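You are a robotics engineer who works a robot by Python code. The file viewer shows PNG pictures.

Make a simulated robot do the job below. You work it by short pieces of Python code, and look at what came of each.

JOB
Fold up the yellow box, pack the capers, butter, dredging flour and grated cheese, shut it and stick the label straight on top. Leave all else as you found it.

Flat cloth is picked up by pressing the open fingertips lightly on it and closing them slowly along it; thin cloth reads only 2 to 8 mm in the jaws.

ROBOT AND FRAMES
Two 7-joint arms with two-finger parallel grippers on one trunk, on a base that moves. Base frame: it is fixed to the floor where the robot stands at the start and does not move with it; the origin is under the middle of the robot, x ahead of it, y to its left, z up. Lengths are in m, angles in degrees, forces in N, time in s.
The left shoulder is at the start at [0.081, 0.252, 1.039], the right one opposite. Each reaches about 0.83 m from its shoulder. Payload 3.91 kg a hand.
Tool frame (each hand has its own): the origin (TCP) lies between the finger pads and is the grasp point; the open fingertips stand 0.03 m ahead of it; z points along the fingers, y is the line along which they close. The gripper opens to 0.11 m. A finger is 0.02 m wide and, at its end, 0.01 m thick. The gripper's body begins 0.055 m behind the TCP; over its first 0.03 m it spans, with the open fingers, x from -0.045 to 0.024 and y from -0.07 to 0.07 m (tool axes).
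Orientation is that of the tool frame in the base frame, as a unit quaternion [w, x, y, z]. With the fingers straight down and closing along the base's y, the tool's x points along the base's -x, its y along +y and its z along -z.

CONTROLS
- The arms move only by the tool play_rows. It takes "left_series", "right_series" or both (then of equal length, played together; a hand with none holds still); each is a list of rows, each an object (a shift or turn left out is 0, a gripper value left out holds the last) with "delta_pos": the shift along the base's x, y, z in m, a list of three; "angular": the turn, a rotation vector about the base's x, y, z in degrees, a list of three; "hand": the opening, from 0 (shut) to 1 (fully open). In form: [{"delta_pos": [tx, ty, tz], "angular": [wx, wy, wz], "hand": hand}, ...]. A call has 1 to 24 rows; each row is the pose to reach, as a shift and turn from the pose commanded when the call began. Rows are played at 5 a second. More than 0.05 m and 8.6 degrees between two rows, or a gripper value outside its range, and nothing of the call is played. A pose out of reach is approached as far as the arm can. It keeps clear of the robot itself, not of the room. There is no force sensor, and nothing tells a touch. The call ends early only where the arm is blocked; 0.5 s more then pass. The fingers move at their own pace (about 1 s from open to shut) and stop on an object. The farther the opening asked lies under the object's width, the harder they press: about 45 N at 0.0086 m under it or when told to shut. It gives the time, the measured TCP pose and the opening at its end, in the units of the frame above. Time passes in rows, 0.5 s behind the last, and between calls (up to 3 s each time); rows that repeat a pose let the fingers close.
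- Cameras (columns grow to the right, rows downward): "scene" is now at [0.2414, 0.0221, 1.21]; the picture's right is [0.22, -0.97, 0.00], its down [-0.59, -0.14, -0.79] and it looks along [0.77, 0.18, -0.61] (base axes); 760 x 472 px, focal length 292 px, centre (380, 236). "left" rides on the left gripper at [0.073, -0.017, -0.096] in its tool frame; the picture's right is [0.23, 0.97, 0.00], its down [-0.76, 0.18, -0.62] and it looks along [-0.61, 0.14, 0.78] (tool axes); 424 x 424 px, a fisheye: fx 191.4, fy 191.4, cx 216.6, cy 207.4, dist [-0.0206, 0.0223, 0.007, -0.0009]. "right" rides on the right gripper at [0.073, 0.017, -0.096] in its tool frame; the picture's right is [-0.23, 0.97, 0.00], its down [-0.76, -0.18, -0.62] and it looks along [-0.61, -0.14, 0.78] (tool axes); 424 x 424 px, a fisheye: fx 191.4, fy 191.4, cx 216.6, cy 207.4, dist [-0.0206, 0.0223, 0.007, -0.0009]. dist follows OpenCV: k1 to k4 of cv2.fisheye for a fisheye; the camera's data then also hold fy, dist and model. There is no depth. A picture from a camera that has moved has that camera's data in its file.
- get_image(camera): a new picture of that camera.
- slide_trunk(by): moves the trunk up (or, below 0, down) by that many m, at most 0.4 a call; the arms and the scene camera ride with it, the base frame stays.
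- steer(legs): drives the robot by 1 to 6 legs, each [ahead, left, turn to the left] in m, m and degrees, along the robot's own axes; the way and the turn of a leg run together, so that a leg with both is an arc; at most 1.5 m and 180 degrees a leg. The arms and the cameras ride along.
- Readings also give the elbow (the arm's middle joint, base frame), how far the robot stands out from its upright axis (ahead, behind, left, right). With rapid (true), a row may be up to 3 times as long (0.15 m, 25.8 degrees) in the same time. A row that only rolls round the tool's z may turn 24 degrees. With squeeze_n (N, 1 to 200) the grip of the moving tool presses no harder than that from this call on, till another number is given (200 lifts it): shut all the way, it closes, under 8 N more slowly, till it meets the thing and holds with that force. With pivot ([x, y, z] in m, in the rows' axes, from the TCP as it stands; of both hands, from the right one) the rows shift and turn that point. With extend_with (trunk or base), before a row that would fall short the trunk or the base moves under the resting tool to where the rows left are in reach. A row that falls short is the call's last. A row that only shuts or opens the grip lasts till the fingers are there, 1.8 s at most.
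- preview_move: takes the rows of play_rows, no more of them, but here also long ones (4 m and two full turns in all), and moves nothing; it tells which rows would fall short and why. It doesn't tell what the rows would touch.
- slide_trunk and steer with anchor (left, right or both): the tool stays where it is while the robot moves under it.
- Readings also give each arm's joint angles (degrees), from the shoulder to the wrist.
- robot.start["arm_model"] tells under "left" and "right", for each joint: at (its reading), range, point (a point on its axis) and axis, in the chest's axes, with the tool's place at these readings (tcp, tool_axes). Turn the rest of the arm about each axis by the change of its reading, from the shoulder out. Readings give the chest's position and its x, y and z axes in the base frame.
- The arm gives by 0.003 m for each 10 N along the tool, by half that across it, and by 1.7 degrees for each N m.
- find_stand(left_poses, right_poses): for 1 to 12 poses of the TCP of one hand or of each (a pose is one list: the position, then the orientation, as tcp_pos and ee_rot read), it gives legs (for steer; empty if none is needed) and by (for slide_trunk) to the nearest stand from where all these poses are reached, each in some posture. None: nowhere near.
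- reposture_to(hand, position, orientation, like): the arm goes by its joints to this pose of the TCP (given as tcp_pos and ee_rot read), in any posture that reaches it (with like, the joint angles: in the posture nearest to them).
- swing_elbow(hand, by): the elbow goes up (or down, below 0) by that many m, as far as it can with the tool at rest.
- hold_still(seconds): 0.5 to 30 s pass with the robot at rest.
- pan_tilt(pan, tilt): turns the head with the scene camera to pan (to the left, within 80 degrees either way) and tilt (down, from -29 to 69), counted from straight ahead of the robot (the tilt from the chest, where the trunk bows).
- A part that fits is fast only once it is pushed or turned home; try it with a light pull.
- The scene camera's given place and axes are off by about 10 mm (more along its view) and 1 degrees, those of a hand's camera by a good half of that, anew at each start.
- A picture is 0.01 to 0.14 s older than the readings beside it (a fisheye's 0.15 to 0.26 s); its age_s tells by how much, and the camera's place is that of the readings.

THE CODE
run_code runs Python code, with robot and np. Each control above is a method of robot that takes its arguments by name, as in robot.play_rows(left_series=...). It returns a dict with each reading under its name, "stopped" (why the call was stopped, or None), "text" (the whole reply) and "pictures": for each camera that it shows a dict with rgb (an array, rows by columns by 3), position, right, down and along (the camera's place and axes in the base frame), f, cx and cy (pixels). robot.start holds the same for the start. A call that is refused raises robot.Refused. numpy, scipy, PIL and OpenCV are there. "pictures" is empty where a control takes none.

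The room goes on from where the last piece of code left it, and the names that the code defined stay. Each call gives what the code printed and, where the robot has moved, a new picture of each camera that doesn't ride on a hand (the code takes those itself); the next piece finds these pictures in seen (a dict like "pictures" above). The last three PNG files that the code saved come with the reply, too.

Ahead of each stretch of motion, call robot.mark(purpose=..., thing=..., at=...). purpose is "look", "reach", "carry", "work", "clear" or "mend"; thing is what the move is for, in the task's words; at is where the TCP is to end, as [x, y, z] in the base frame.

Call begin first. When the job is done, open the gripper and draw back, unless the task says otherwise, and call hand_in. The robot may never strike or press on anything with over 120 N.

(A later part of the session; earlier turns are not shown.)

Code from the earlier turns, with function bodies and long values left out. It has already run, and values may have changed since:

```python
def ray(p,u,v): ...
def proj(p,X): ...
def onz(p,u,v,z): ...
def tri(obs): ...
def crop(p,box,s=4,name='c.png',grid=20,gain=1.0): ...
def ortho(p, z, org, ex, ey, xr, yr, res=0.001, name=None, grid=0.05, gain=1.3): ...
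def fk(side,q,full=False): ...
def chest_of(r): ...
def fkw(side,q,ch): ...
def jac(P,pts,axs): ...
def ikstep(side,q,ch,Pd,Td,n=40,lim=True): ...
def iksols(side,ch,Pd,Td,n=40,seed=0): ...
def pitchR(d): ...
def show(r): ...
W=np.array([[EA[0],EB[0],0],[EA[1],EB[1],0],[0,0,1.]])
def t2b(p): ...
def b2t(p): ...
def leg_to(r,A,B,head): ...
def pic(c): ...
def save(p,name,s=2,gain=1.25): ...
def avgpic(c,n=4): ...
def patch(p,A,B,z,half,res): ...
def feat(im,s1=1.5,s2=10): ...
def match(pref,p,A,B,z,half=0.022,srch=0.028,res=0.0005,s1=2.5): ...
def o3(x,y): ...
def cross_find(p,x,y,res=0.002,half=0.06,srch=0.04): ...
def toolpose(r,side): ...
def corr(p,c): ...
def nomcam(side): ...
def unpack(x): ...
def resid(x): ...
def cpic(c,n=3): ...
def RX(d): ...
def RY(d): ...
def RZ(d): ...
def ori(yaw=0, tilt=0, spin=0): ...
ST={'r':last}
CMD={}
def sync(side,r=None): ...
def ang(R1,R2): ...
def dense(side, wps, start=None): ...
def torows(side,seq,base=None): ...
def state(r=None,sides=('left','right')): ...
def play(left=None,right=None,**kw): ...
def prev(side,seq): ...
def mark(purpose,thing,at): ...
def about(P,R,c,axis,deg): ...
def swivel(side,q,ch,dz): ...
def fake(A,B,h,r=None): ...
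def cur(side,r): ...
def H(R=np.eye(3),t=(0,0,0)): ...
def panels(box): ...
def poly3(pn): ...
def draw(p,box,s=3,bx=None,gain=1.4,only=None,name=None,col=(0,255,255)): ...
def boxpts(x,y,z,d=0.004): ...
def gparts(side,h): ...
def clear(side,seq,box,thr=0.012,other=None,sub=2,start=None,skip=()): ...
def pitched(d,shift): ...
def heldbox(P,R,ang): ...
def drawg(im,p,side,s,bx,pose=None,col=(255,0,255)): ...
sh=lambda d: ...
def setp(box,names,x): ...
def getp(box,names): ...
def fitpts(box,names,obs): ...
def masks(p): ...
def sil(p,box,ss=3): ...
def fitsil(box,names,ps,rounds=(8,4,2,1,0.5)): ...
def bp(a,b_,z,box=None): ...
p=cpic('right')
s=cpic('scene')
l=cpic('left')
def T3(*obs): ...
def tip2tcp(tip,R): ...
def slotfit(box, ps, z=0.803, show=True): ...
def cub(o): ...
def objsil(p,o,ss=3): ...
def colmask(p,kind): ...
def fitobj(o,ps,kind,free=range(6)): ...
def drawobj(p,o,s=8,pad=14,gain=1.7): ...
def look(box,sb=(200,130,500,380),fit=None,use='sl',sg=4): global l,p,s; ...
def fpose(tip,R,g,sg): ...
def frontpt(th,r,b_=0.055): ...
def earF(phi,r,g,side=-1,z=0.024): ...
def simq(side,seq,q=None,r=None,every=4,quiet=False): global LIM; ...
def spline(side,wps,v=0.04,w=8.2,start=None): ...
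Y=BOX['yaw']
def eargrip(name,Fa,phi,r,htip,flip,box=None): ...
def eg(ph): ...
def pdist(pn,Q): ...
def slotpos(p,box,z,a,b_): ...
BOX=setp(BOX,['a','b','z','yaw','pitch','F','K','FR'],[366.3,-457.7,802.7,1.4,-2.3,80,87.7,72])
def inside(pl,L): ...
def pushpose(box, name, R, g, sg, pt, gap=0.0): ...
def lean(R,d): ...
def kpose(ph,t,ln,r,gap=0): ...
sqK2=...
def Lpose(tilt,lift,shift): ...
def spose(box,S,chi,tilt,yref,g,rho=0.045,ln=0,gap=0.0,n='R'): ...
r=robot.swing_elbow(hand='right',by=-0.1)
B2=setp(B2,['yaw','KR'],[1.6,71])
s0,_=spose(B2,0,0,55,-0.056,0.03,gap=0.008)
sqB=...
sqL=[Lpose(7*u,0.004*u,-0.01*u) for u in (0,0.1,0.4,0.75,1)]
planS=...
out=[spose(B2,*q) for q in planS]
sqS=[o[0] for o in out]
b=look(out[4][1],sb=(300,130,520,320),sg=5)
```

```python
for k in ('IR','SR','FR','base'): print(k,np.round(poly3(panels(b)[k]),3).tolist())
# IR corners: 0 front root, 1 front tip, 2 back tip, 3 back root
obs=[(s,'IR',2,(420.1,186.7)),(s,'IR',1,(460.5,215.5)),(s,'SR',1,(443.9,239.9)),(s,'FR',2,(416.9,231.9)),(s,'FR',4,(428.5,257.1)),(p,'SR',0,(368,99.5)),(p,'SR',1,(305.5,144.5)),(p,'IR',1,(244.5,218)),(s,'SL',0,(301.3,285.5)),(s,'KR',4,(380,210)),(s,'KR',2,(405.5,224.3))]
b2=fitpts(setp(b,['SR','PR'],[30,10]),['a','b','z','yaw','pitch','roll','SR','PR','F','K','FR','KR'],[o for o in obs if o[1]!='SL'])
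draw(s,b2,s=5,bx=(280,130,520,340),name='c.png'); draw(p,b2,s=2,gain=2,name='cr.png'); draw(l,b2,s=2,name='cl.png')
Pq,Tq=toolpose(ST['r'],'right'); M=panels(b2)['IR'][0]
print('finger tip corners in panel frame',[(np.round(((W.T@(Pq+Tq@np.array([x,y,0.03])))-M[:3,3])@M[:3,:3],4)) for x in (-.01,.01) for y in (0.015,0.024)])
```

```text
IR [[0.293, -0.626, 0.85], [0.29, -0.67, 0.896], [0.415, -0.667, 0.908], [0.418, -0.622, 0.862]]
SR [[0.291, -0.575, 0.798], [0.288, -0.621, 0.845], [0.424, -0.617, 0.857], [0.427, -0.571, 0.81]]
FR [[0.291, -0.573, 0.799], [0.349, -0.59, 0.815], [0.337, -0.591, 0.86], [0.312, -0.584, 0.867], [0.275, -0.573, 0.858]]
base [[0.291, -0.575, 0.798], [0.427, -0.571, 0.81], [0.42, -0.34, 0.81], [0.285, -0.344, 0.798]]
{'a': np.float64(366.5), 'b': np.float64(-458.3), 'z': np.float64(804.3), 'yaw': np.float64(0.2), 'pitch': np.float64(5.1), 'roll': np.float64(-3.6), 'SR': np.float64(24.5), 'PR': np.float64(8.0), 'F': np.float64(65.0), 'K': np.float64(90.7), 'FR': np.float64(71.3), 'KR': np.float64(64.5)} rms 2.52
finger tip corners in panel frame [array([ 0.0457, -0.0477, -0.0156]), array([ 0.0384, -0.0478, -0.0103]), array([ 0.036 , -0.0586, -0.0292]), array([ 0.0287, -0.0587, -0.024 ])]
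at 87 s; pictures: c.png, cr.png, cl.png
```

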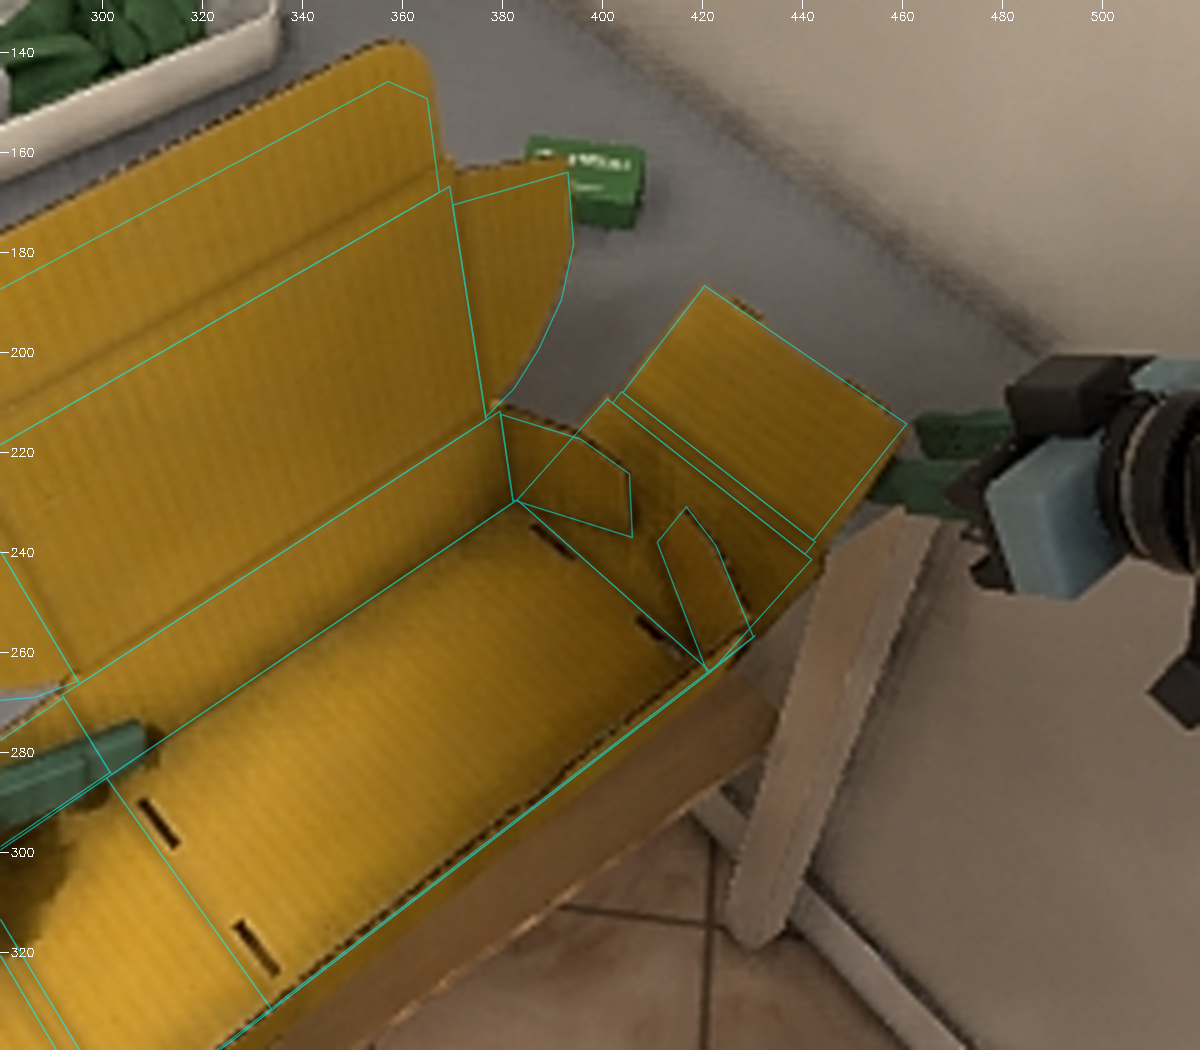

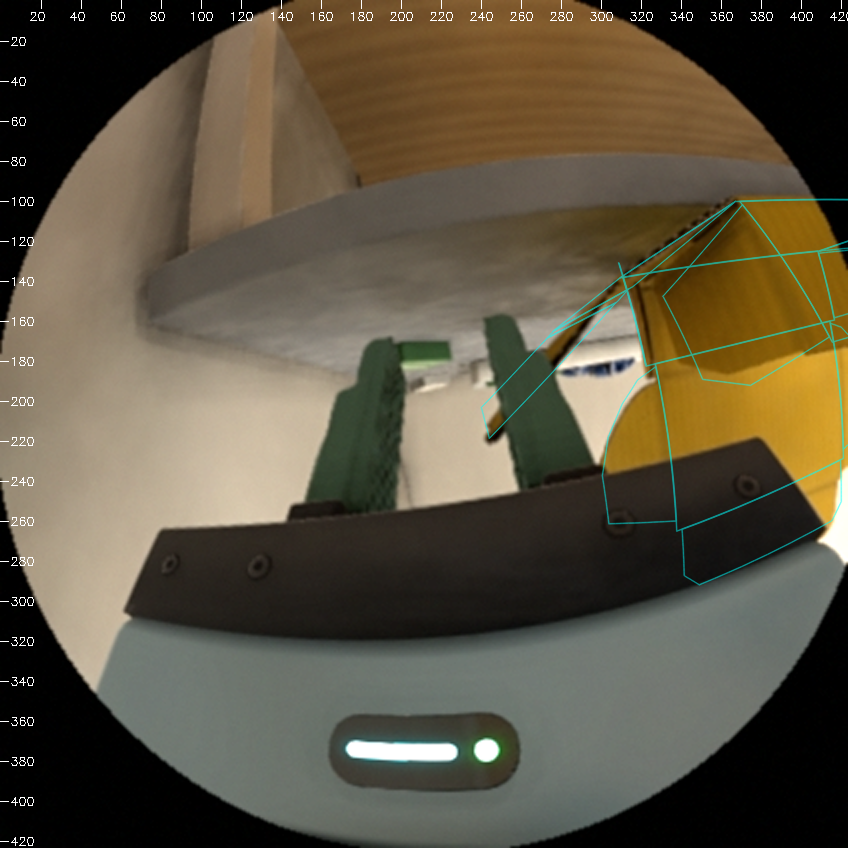

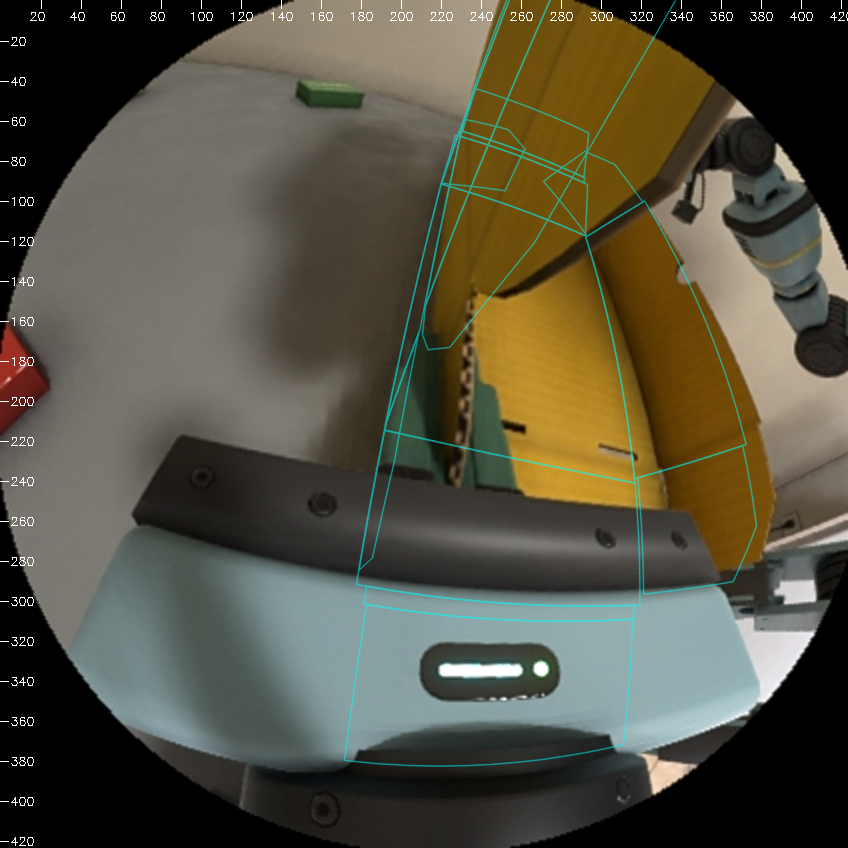

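```python
planS=[(57,0,50,-0.039,0.03),(68,0,48,-0.033,0.03),(77,0,46,-0.029,0.03)]
out=[spose(B2,*q) for q in planS]; sqS=[o[0] for o in out]
mark("work","yellow box",sqS[-1][0])
play(right=sqS); state(sides=('left',))
b=look(out[-1][1],sb=(280,130,520,340),sg=5); draw(p,b,s=2,gain=2,name='cr.png')
```

```text
right tcp [ 0.3061 -0.6383  0.9266] err mm [-1.1 -1.3  0.7] deg [-0.1 -0.1 -0.3] gap 0.0301 q [18.1, 24.2, 6.8, 127.5, 33.9, -79.4, -4.3] elbow [-0.095 -0.608  0.902]
t 87.6 stopped None out [0.539, 0.28, 0.47, 0.459] chest [-0.032 -0.219  1.21 ]
left tcp [ 0.4257 -0.3294  0.8378] err mm [ 1.5  1.7 -0.8] deg [0.  0.3 0.6] gap 0.0023 q [51.6, 28.6, -57.4, 86.0, 103.8, -32.4, 119.4] elbow [0.264 0.104 0.956]
t 87.6 stopped None out [0.539, 0.28, 0.47, 0.459] chest [-0.032 -0.219  1.21 ]
at 88 s; pictures: scene, c.png, cl.png, cr.png
```

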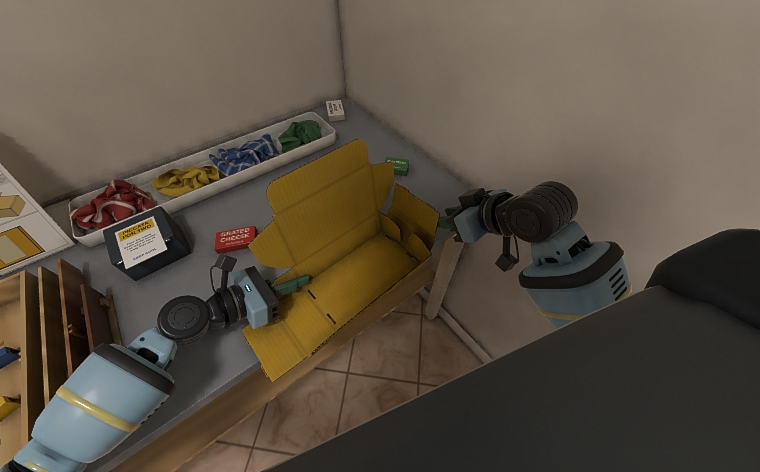

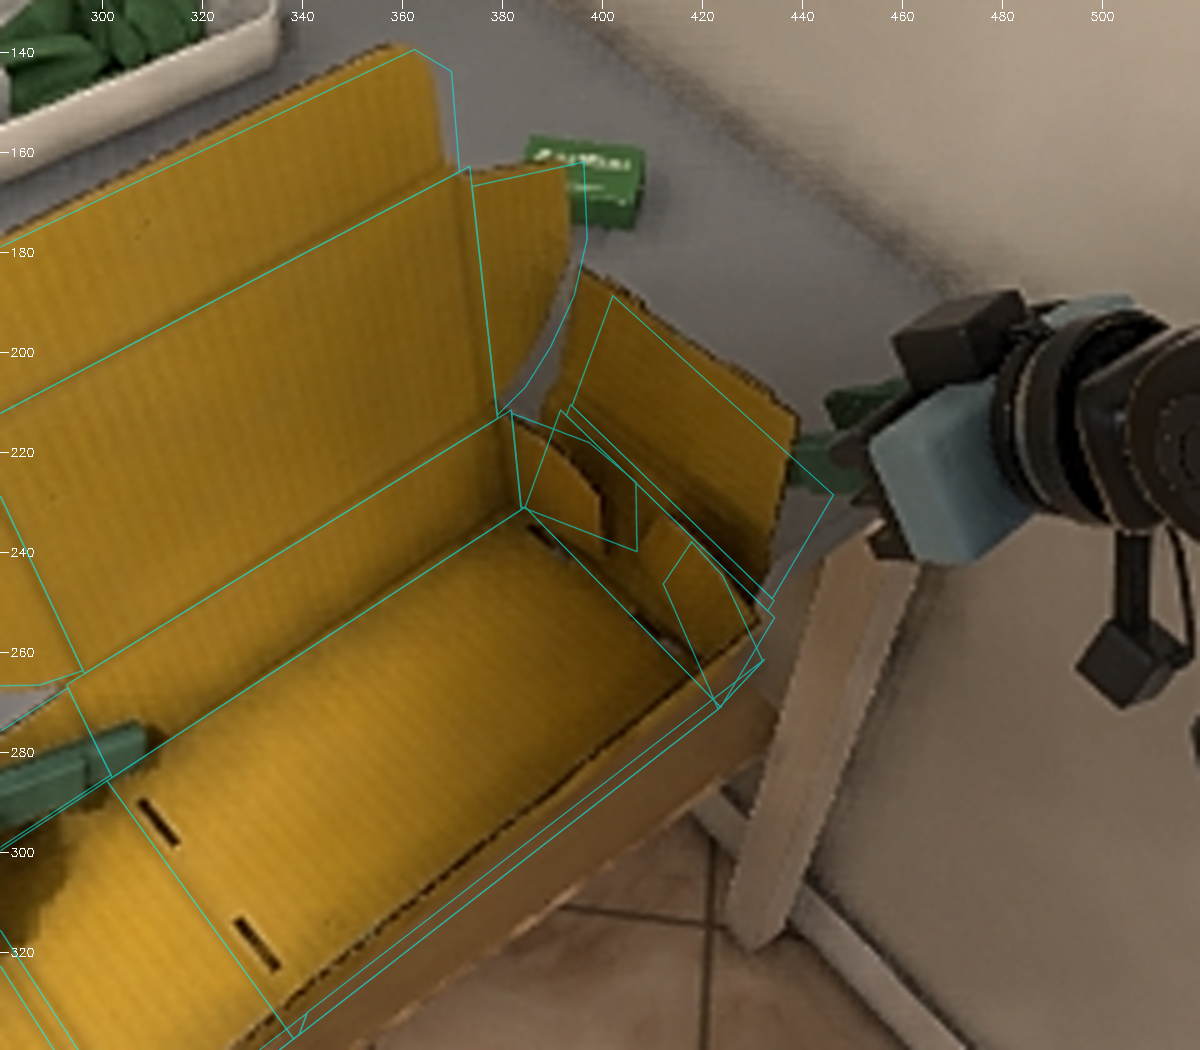

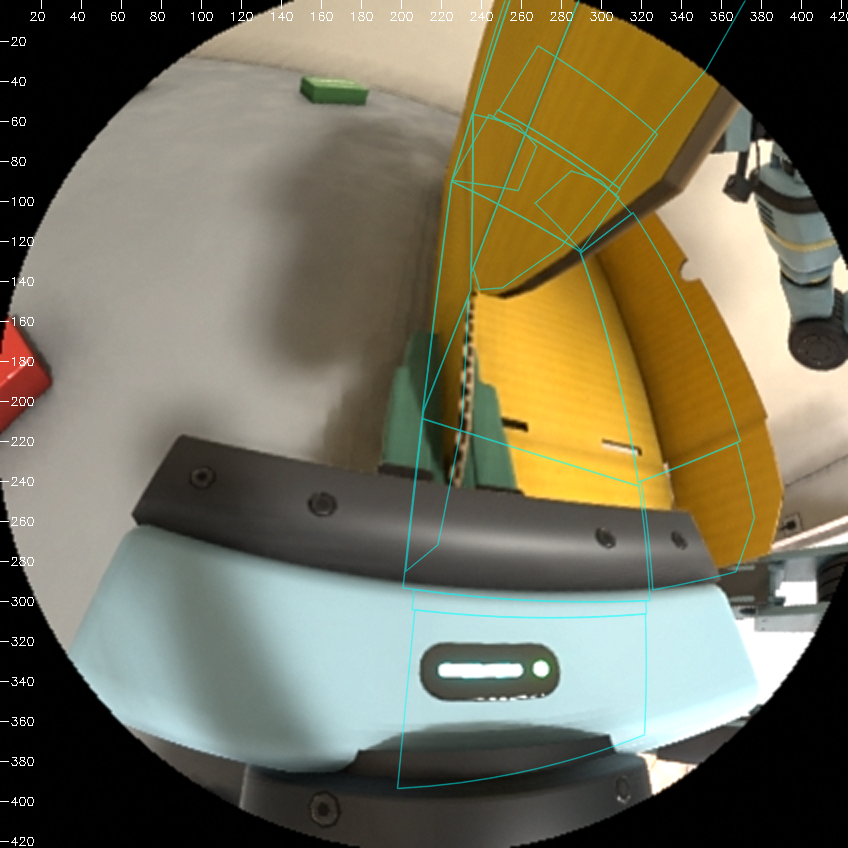

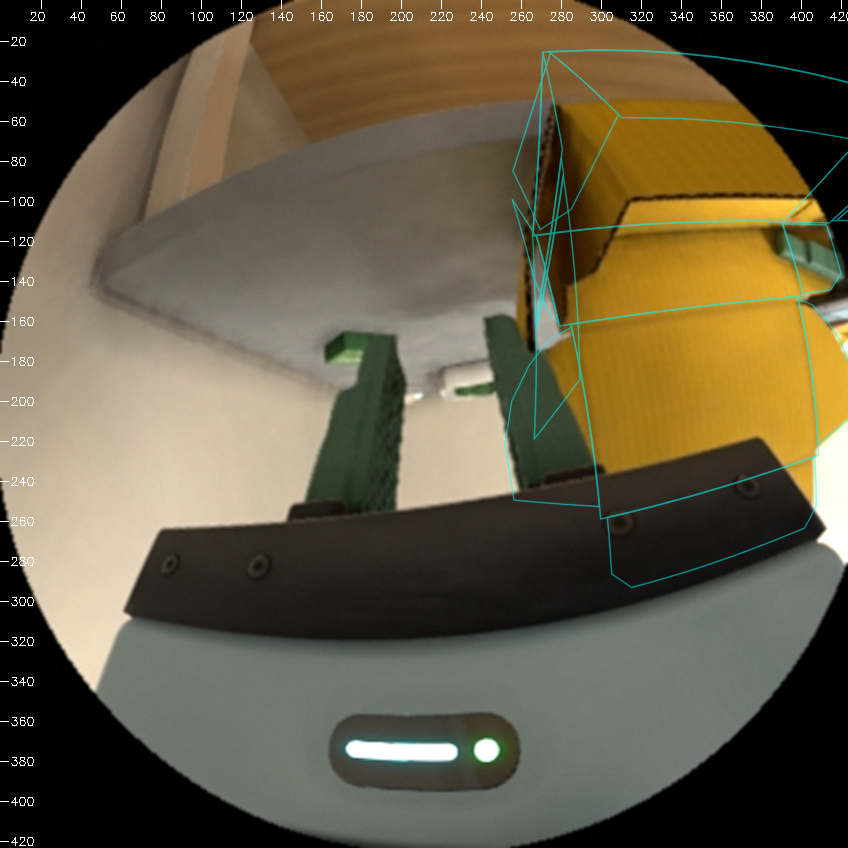

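```python
B3=setp(B2,['a','b','z','yaw','pitch','K','F','FR','KR'],[356.2,-457.2,802.1,1.8,-1.2,88.8,80,90,90])
planS=[(79,0,45,-0.036,0.03),(83,0,43,-0.037,0.03),(87,0,41,-0.037,0.032),(90,4,39,-0.036,0.034),(90,16,36,-0.034,0.036)]
us=(0.2,0.5,0.8,1,1)
out=[spose(B3,*q) for q in planS]; sqS=[o[0] for o in out]
sqL=[Lpose(7*(1-u),0.004-0.006*u,-0.01) for u in us]
print(CMD['right'][0],[q[0] for q in sqS])
clear('right',sqS,[o[1] for o in out],sub=1,thr=0.012)
mark("work","yellow box",sqS[-1][0])
play(right=sqS,left=sqL)
b=look(out[-1][1],sb=(280,130,520,340),sg=5); draw(p,b,s=2,gain=2,name='cr.png')
```

```text
[ 0.3072 -0.6369  0.9259] [array([ 0.309 , -0.6319,  0.9283]), array([ 0.3082, -0.6225,  0.9313]), array([ 0.3084, -0.614 ,  0.9336]), array([ 0.3096, -0.6042,  0.9356]), array([ 0.3121, -0.594 ,  0.9367])]
0 [ 0.309 -0.632  0.928] f+:IR -1
1 [ 0.308 -0.623  0.931] f+:IR -1
2 [ 0.308 -0.614  0.934] f+:IR -1
3 [ 0.31  -0.604  0.936] f+:IR -1
4 [ 0.312 -0.594  0.937] f+:IR -1
left tcp [ 0.4244 -0.3271  0.8334] err mm [3.7 4.  0.6] deg [-0.5  1.6  0.9] gap 0.0028 q [49.9, 29.0, -57.0, 87.3, 101.5, -29.6, 115.3] elbow [0.257 0.105 0.951]
right tcp [ 0.3099 -0.5986  0.9346] err mm [-2.2 -4.6 -2.1] deg [-0.9 -0.7  0.1] gap 0.0342 q [26.5, 23.6, -2.7, 129.3, 28.5, -95.0, 3.4] elbow [-0.048 -0.612  0.903]
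t 89.0 stopped None out [0.533, 0.28, 0.472, 0.452] chest [-0.032 -0.22   1.21 ]
at 89 s; pictures: scene, c.png, cl.png, cr.png
```

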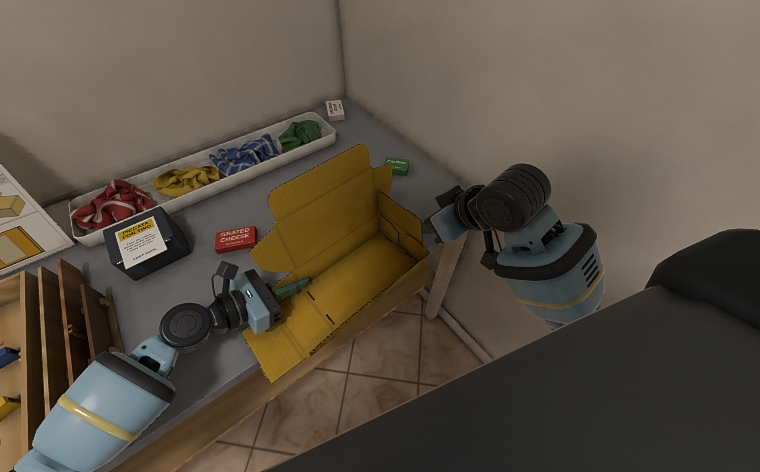

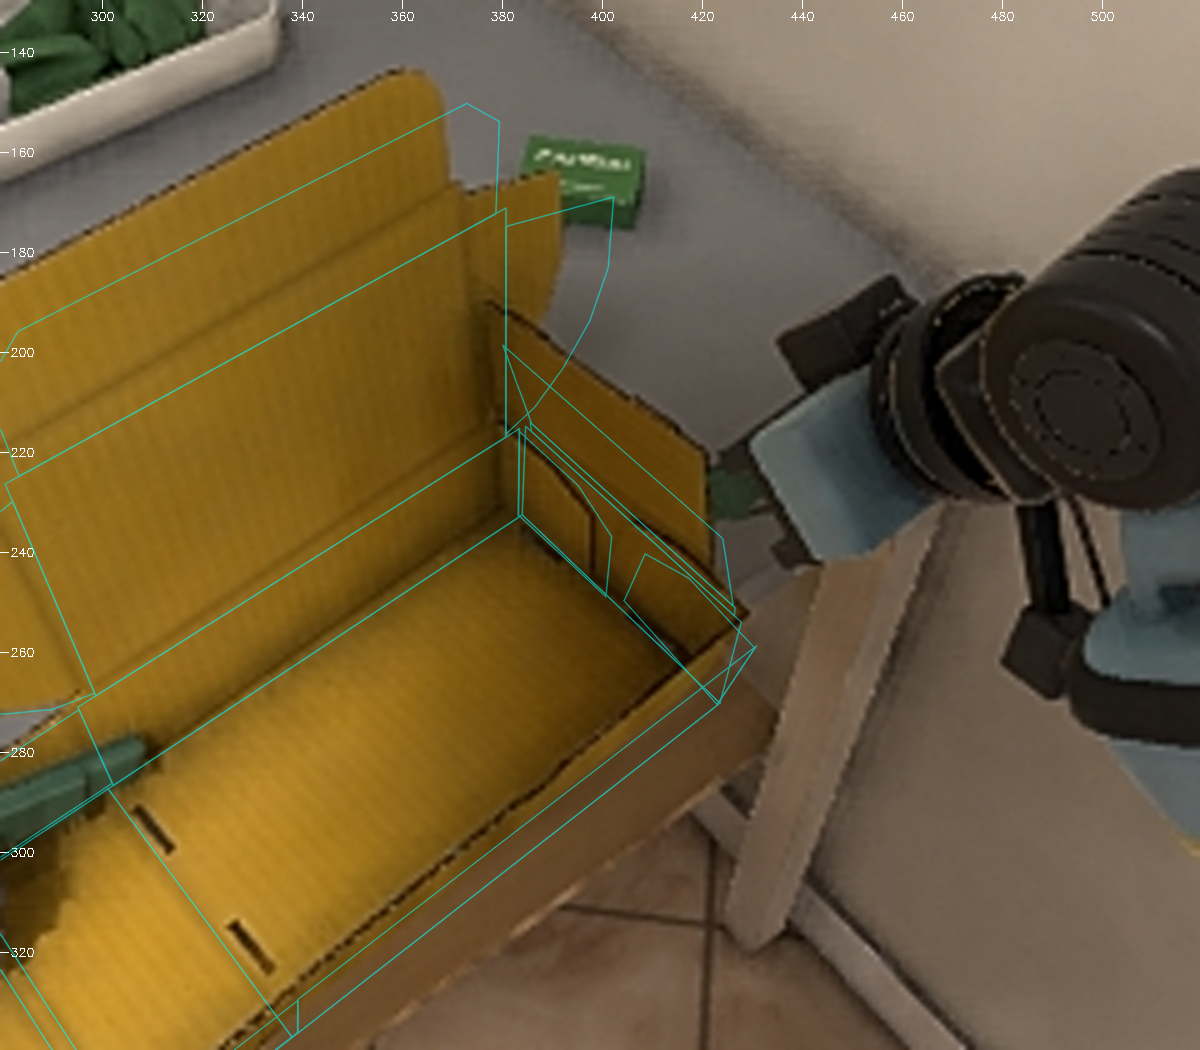

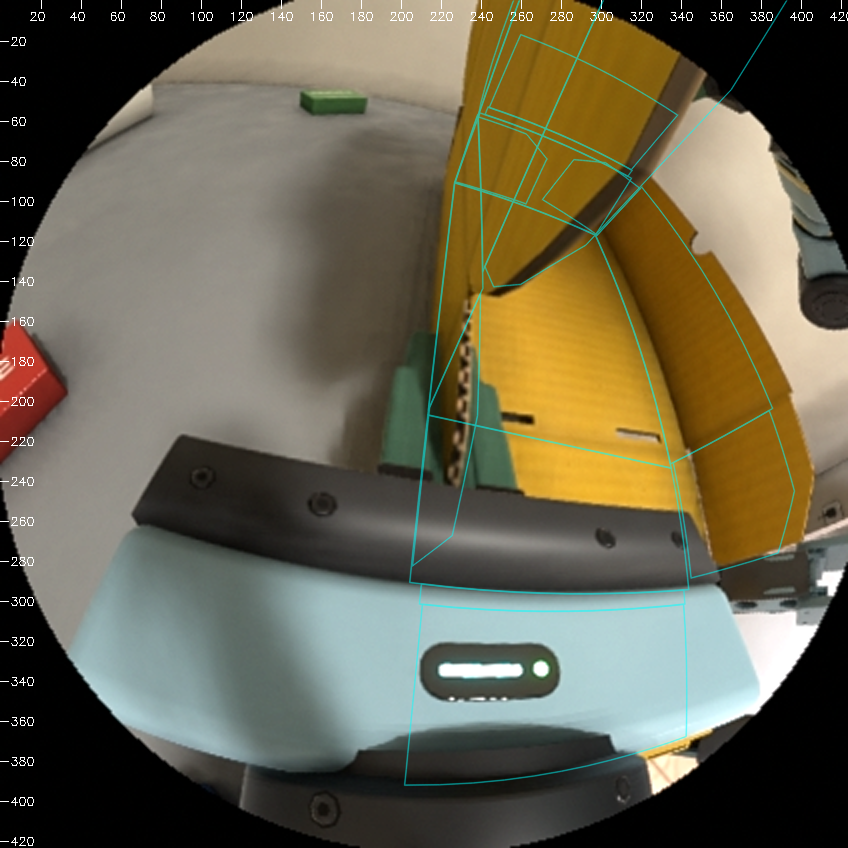

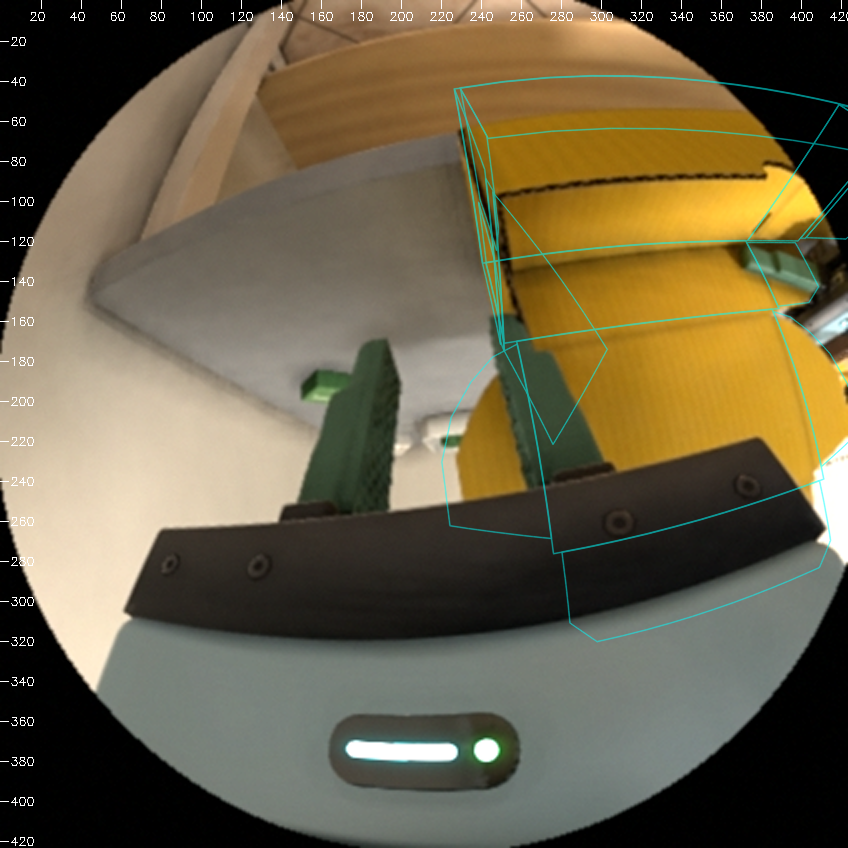

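```python
c0=CMD['right']
mark("work","yellow box",c0[0]+[-0.017,0,-0.004])
play(right=dense('right',[(c0[0]+[-0.017,-0.001,-0.004],None,None,0.009)])); state(sides=('left',))
b=look(out[-1][1],sb=(280,130,520,340),sg=5); draw(p,b,s=2,gain=2,name='cr.png')
```

```text
right tcp [ 0.2949 -0.598   0.9338] err mm [-0.2 -3.1  1.1] deg [-0.6 -0.9 -0.2] gap 0.0346 q [23.4, 24.1, -1.2, 131.8, 29.0, -94.4, 3.6] elbow [-0.064 -0.608  0.901]
t 89.8 stopped None out [0.532, 0.28, 0.47, 0.456] chest [-0.032 -0.22   1.21 ]
left tcp [ 0.4201 -0.3314  0.833 ] err mm [-0.5 -0.2  0.2] deg [-0.2  1.  -0.1] gap 0.0024 q [50.3, 28.8, -57.4, 87.3, 101.3, -30.3, 114.9] elbow [0.255 0.106 0.952]
t 89.8 stopped None out [0.532, 0.28, 0.47, 0.456] chest [-0.032 -0.22   1.21 ]
at 90 s; pictures: scene, c.png, cl.png, cr.png
```

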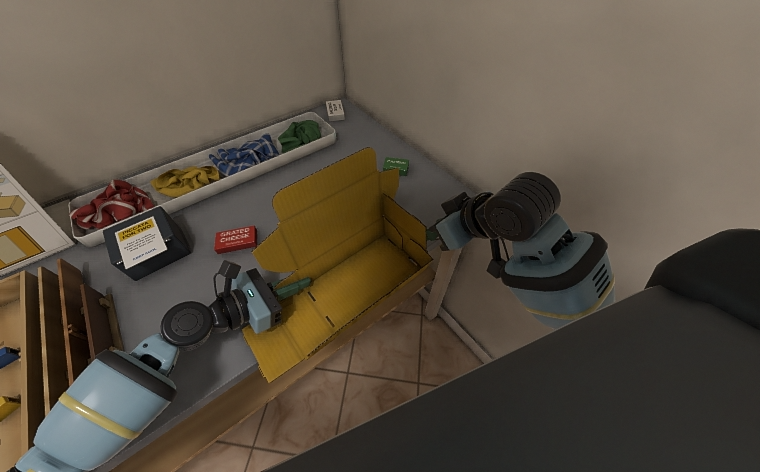

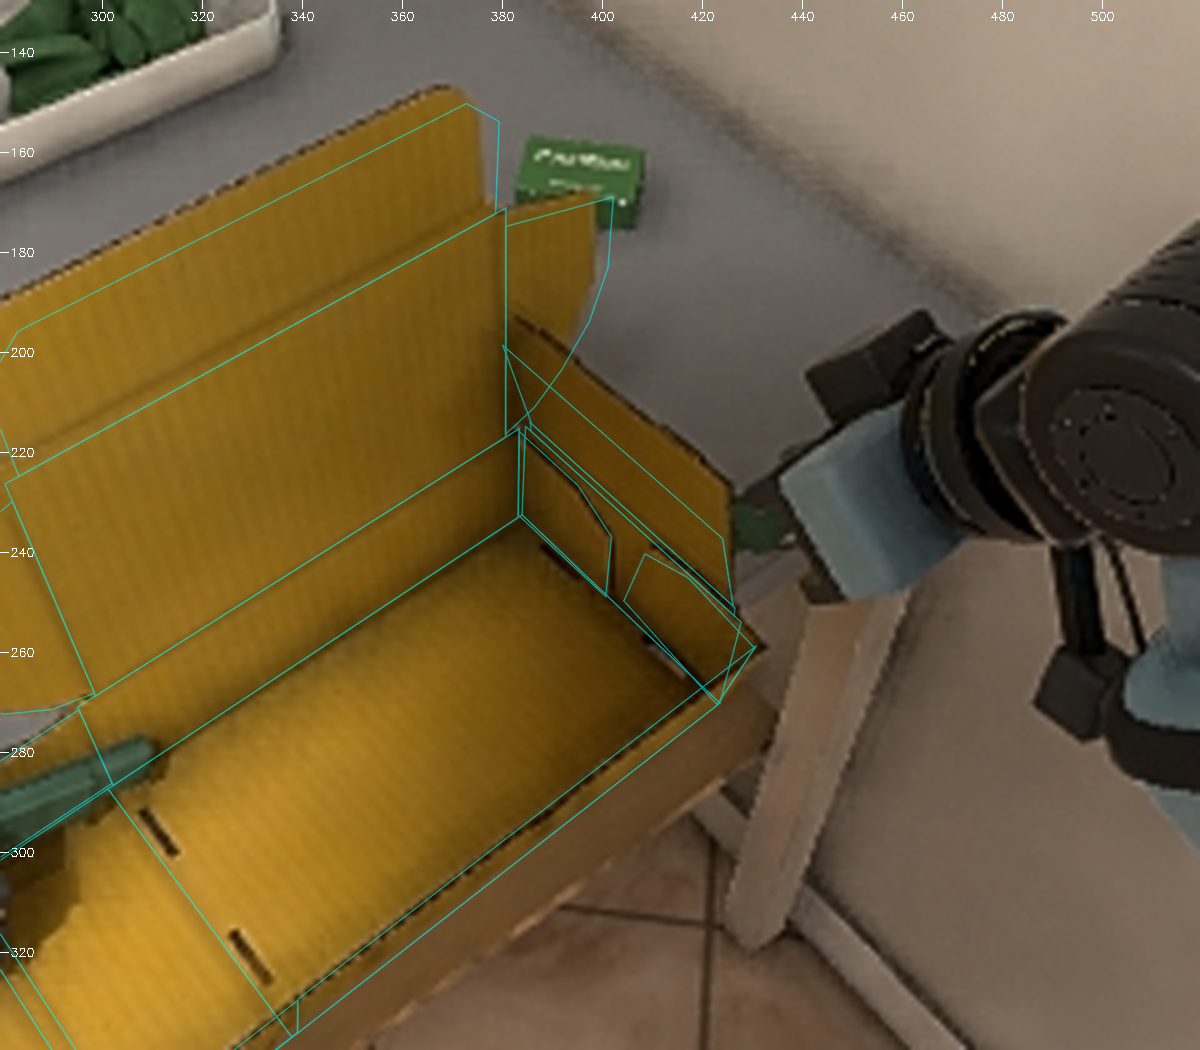

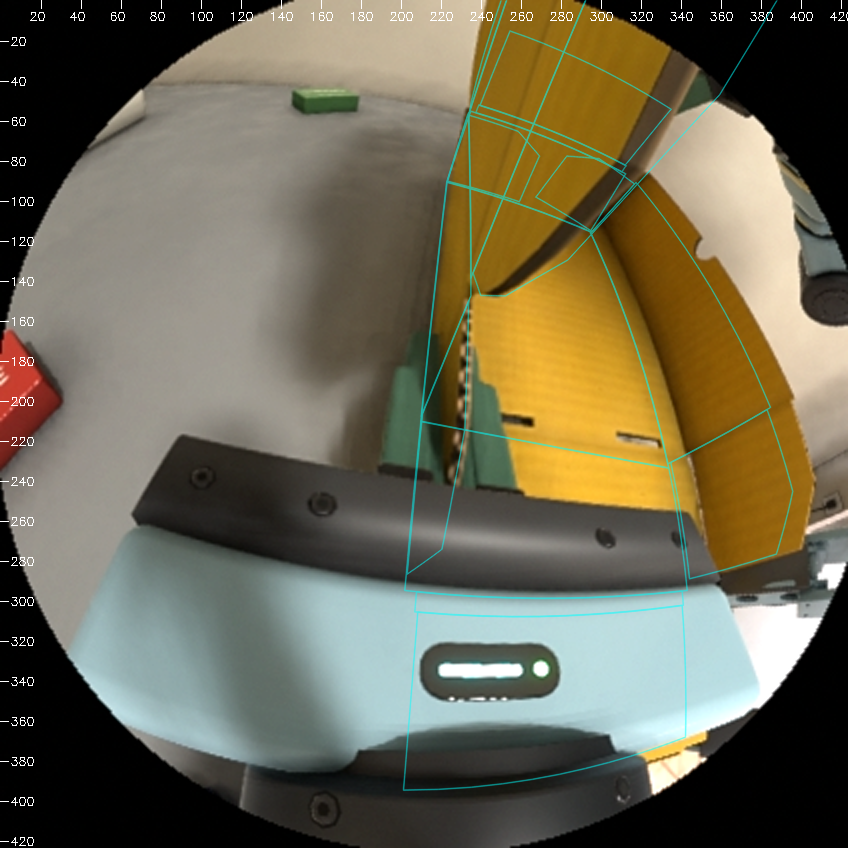

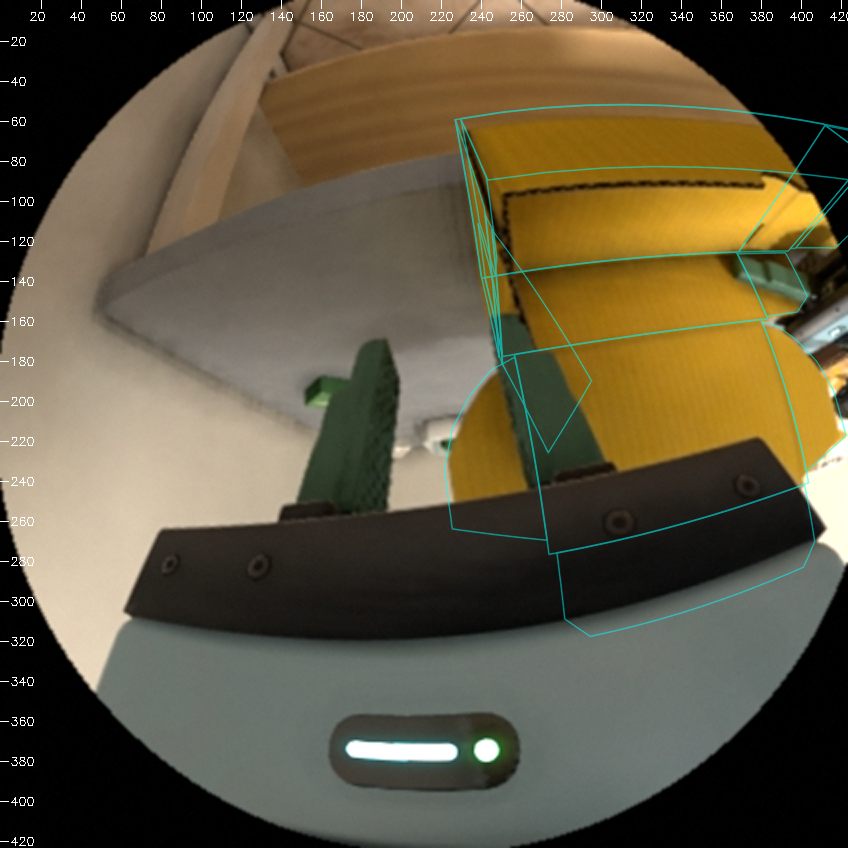

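```python
import inspect
state()
print(B3)
look(B3)
```

```text
left tcp [ 0.4201 -0.3314  0.833 ] err mm [-0.5 -0.2  0.2] deg [-0.2  1.  -0.1] gap 0.0024 q [50.3, 28.8, -57.4, 87.3, 101.3, -30.3, 114.9] elbow [0.255 0.106 0.952]
right tcp [ 0.2949 -0.598   0.9338] err mm [-0.2 -3.1  1.1] deg [-0.6 -0.9 -0.2] gap 0.0346 q [23.4, 24.1, -1.2, 131.8, 29.0, -94.4, 3.6] elbow [-0.064 -0.608  0.901]
t 89.8 stopped None out [0.532, 0.28, 0.47, 0.456] chest [-0.032 -0.22   1.21 ]
{'c': array([ 0.3562, -0.4572,  0.8021]), 'yaw': 1.8, 'pitch': -1.2, 'roll': np.float64(0.0), 'ang': {'K': 88.8, 'T': 3, 'F': 80, 'FR': 90, 'KR': 90}}
at 90 s; pictures: c.png, cl.png, cr.png
```

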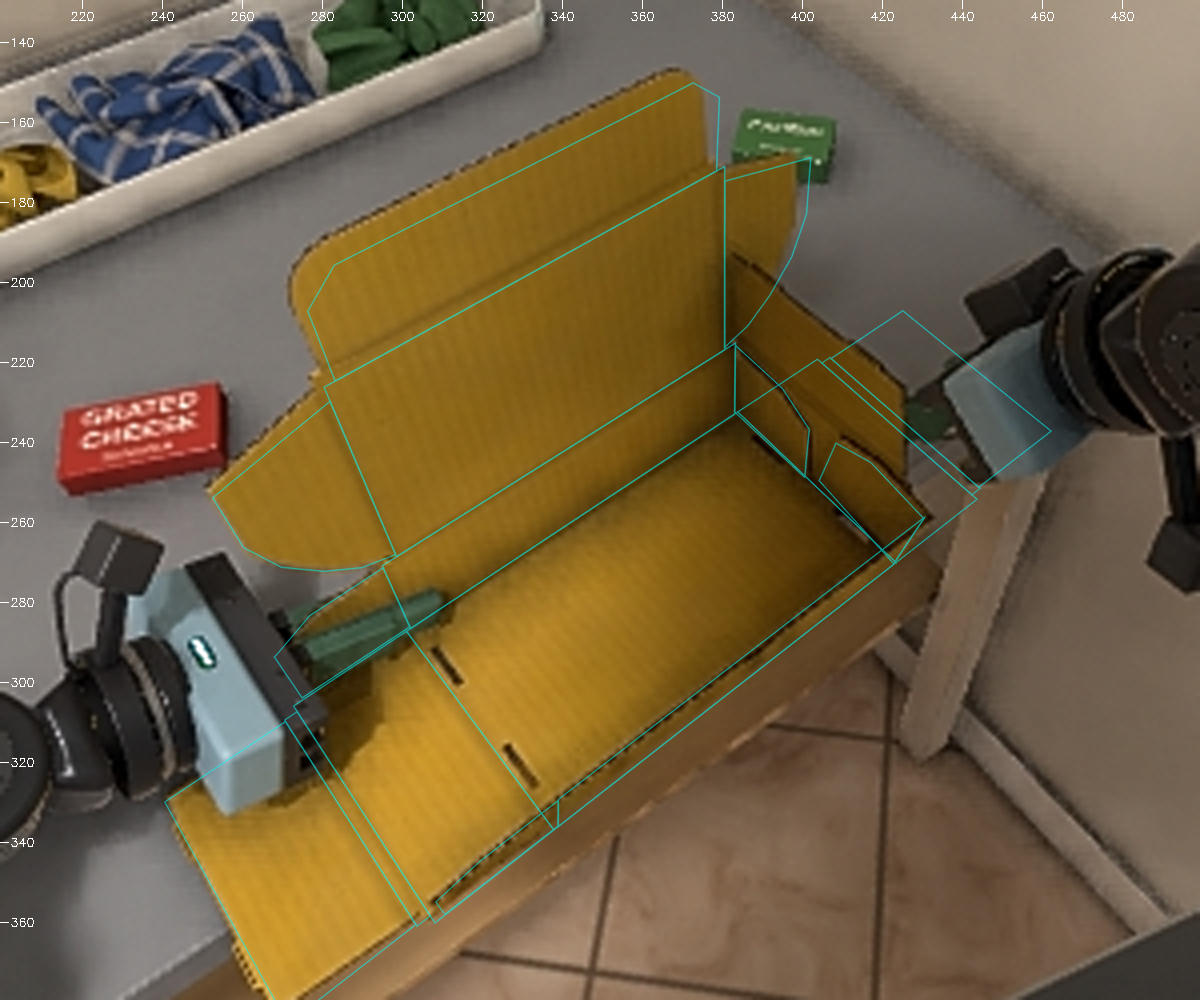

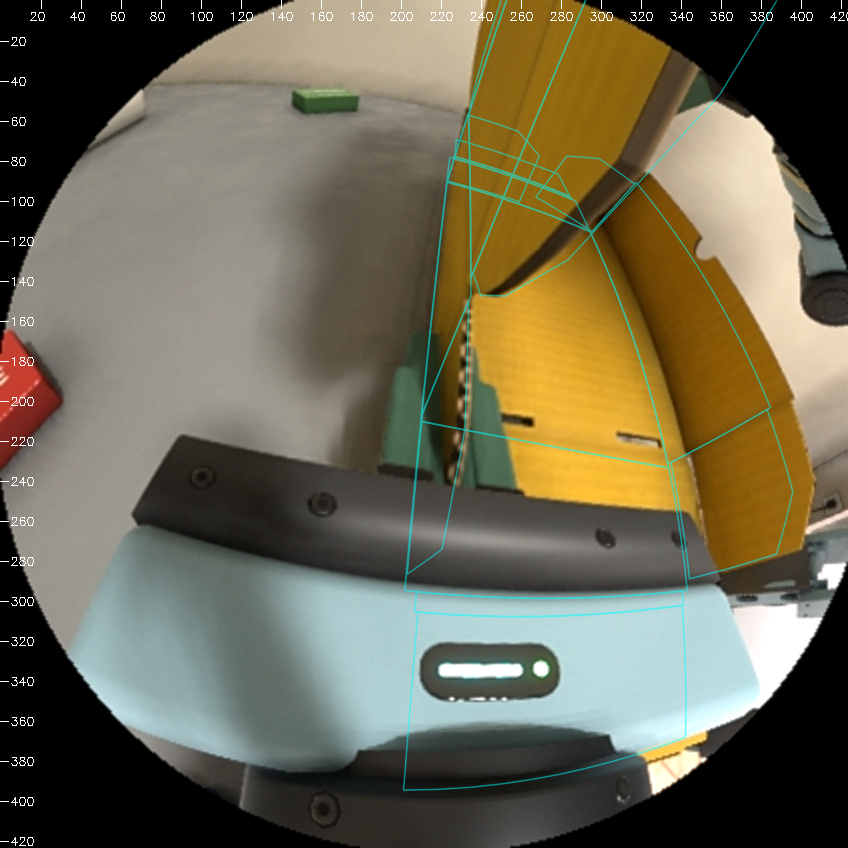

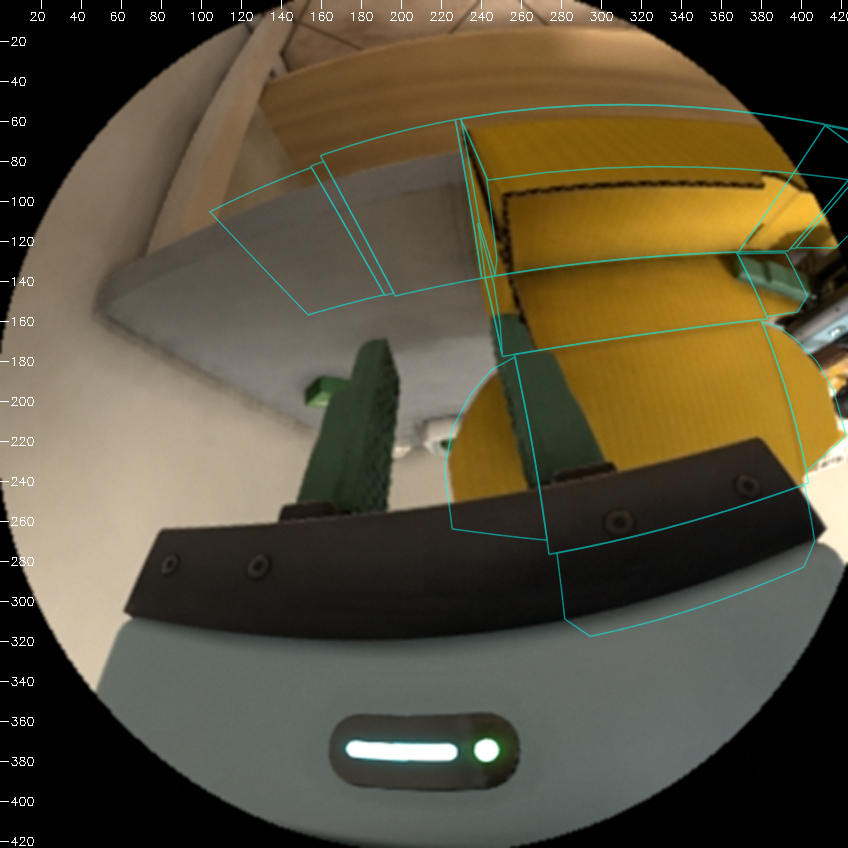

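```python
B4=setp(B3,['SR','PR','IR'],[90,2,2])
crop(s,(360,170,480,290),s=8,name='c.png') if 's' in inspect.signature(crop).parameters else None
draw(s,B4,s=8,bx=(360,170,480,290),name='c2.png')
draw(p,B4,s=5,bx=(200,40,400,270),name='cr.png',gain=1.7)
```

```text
at 90 s; pictures: c.png, c2.png, cr.png
```

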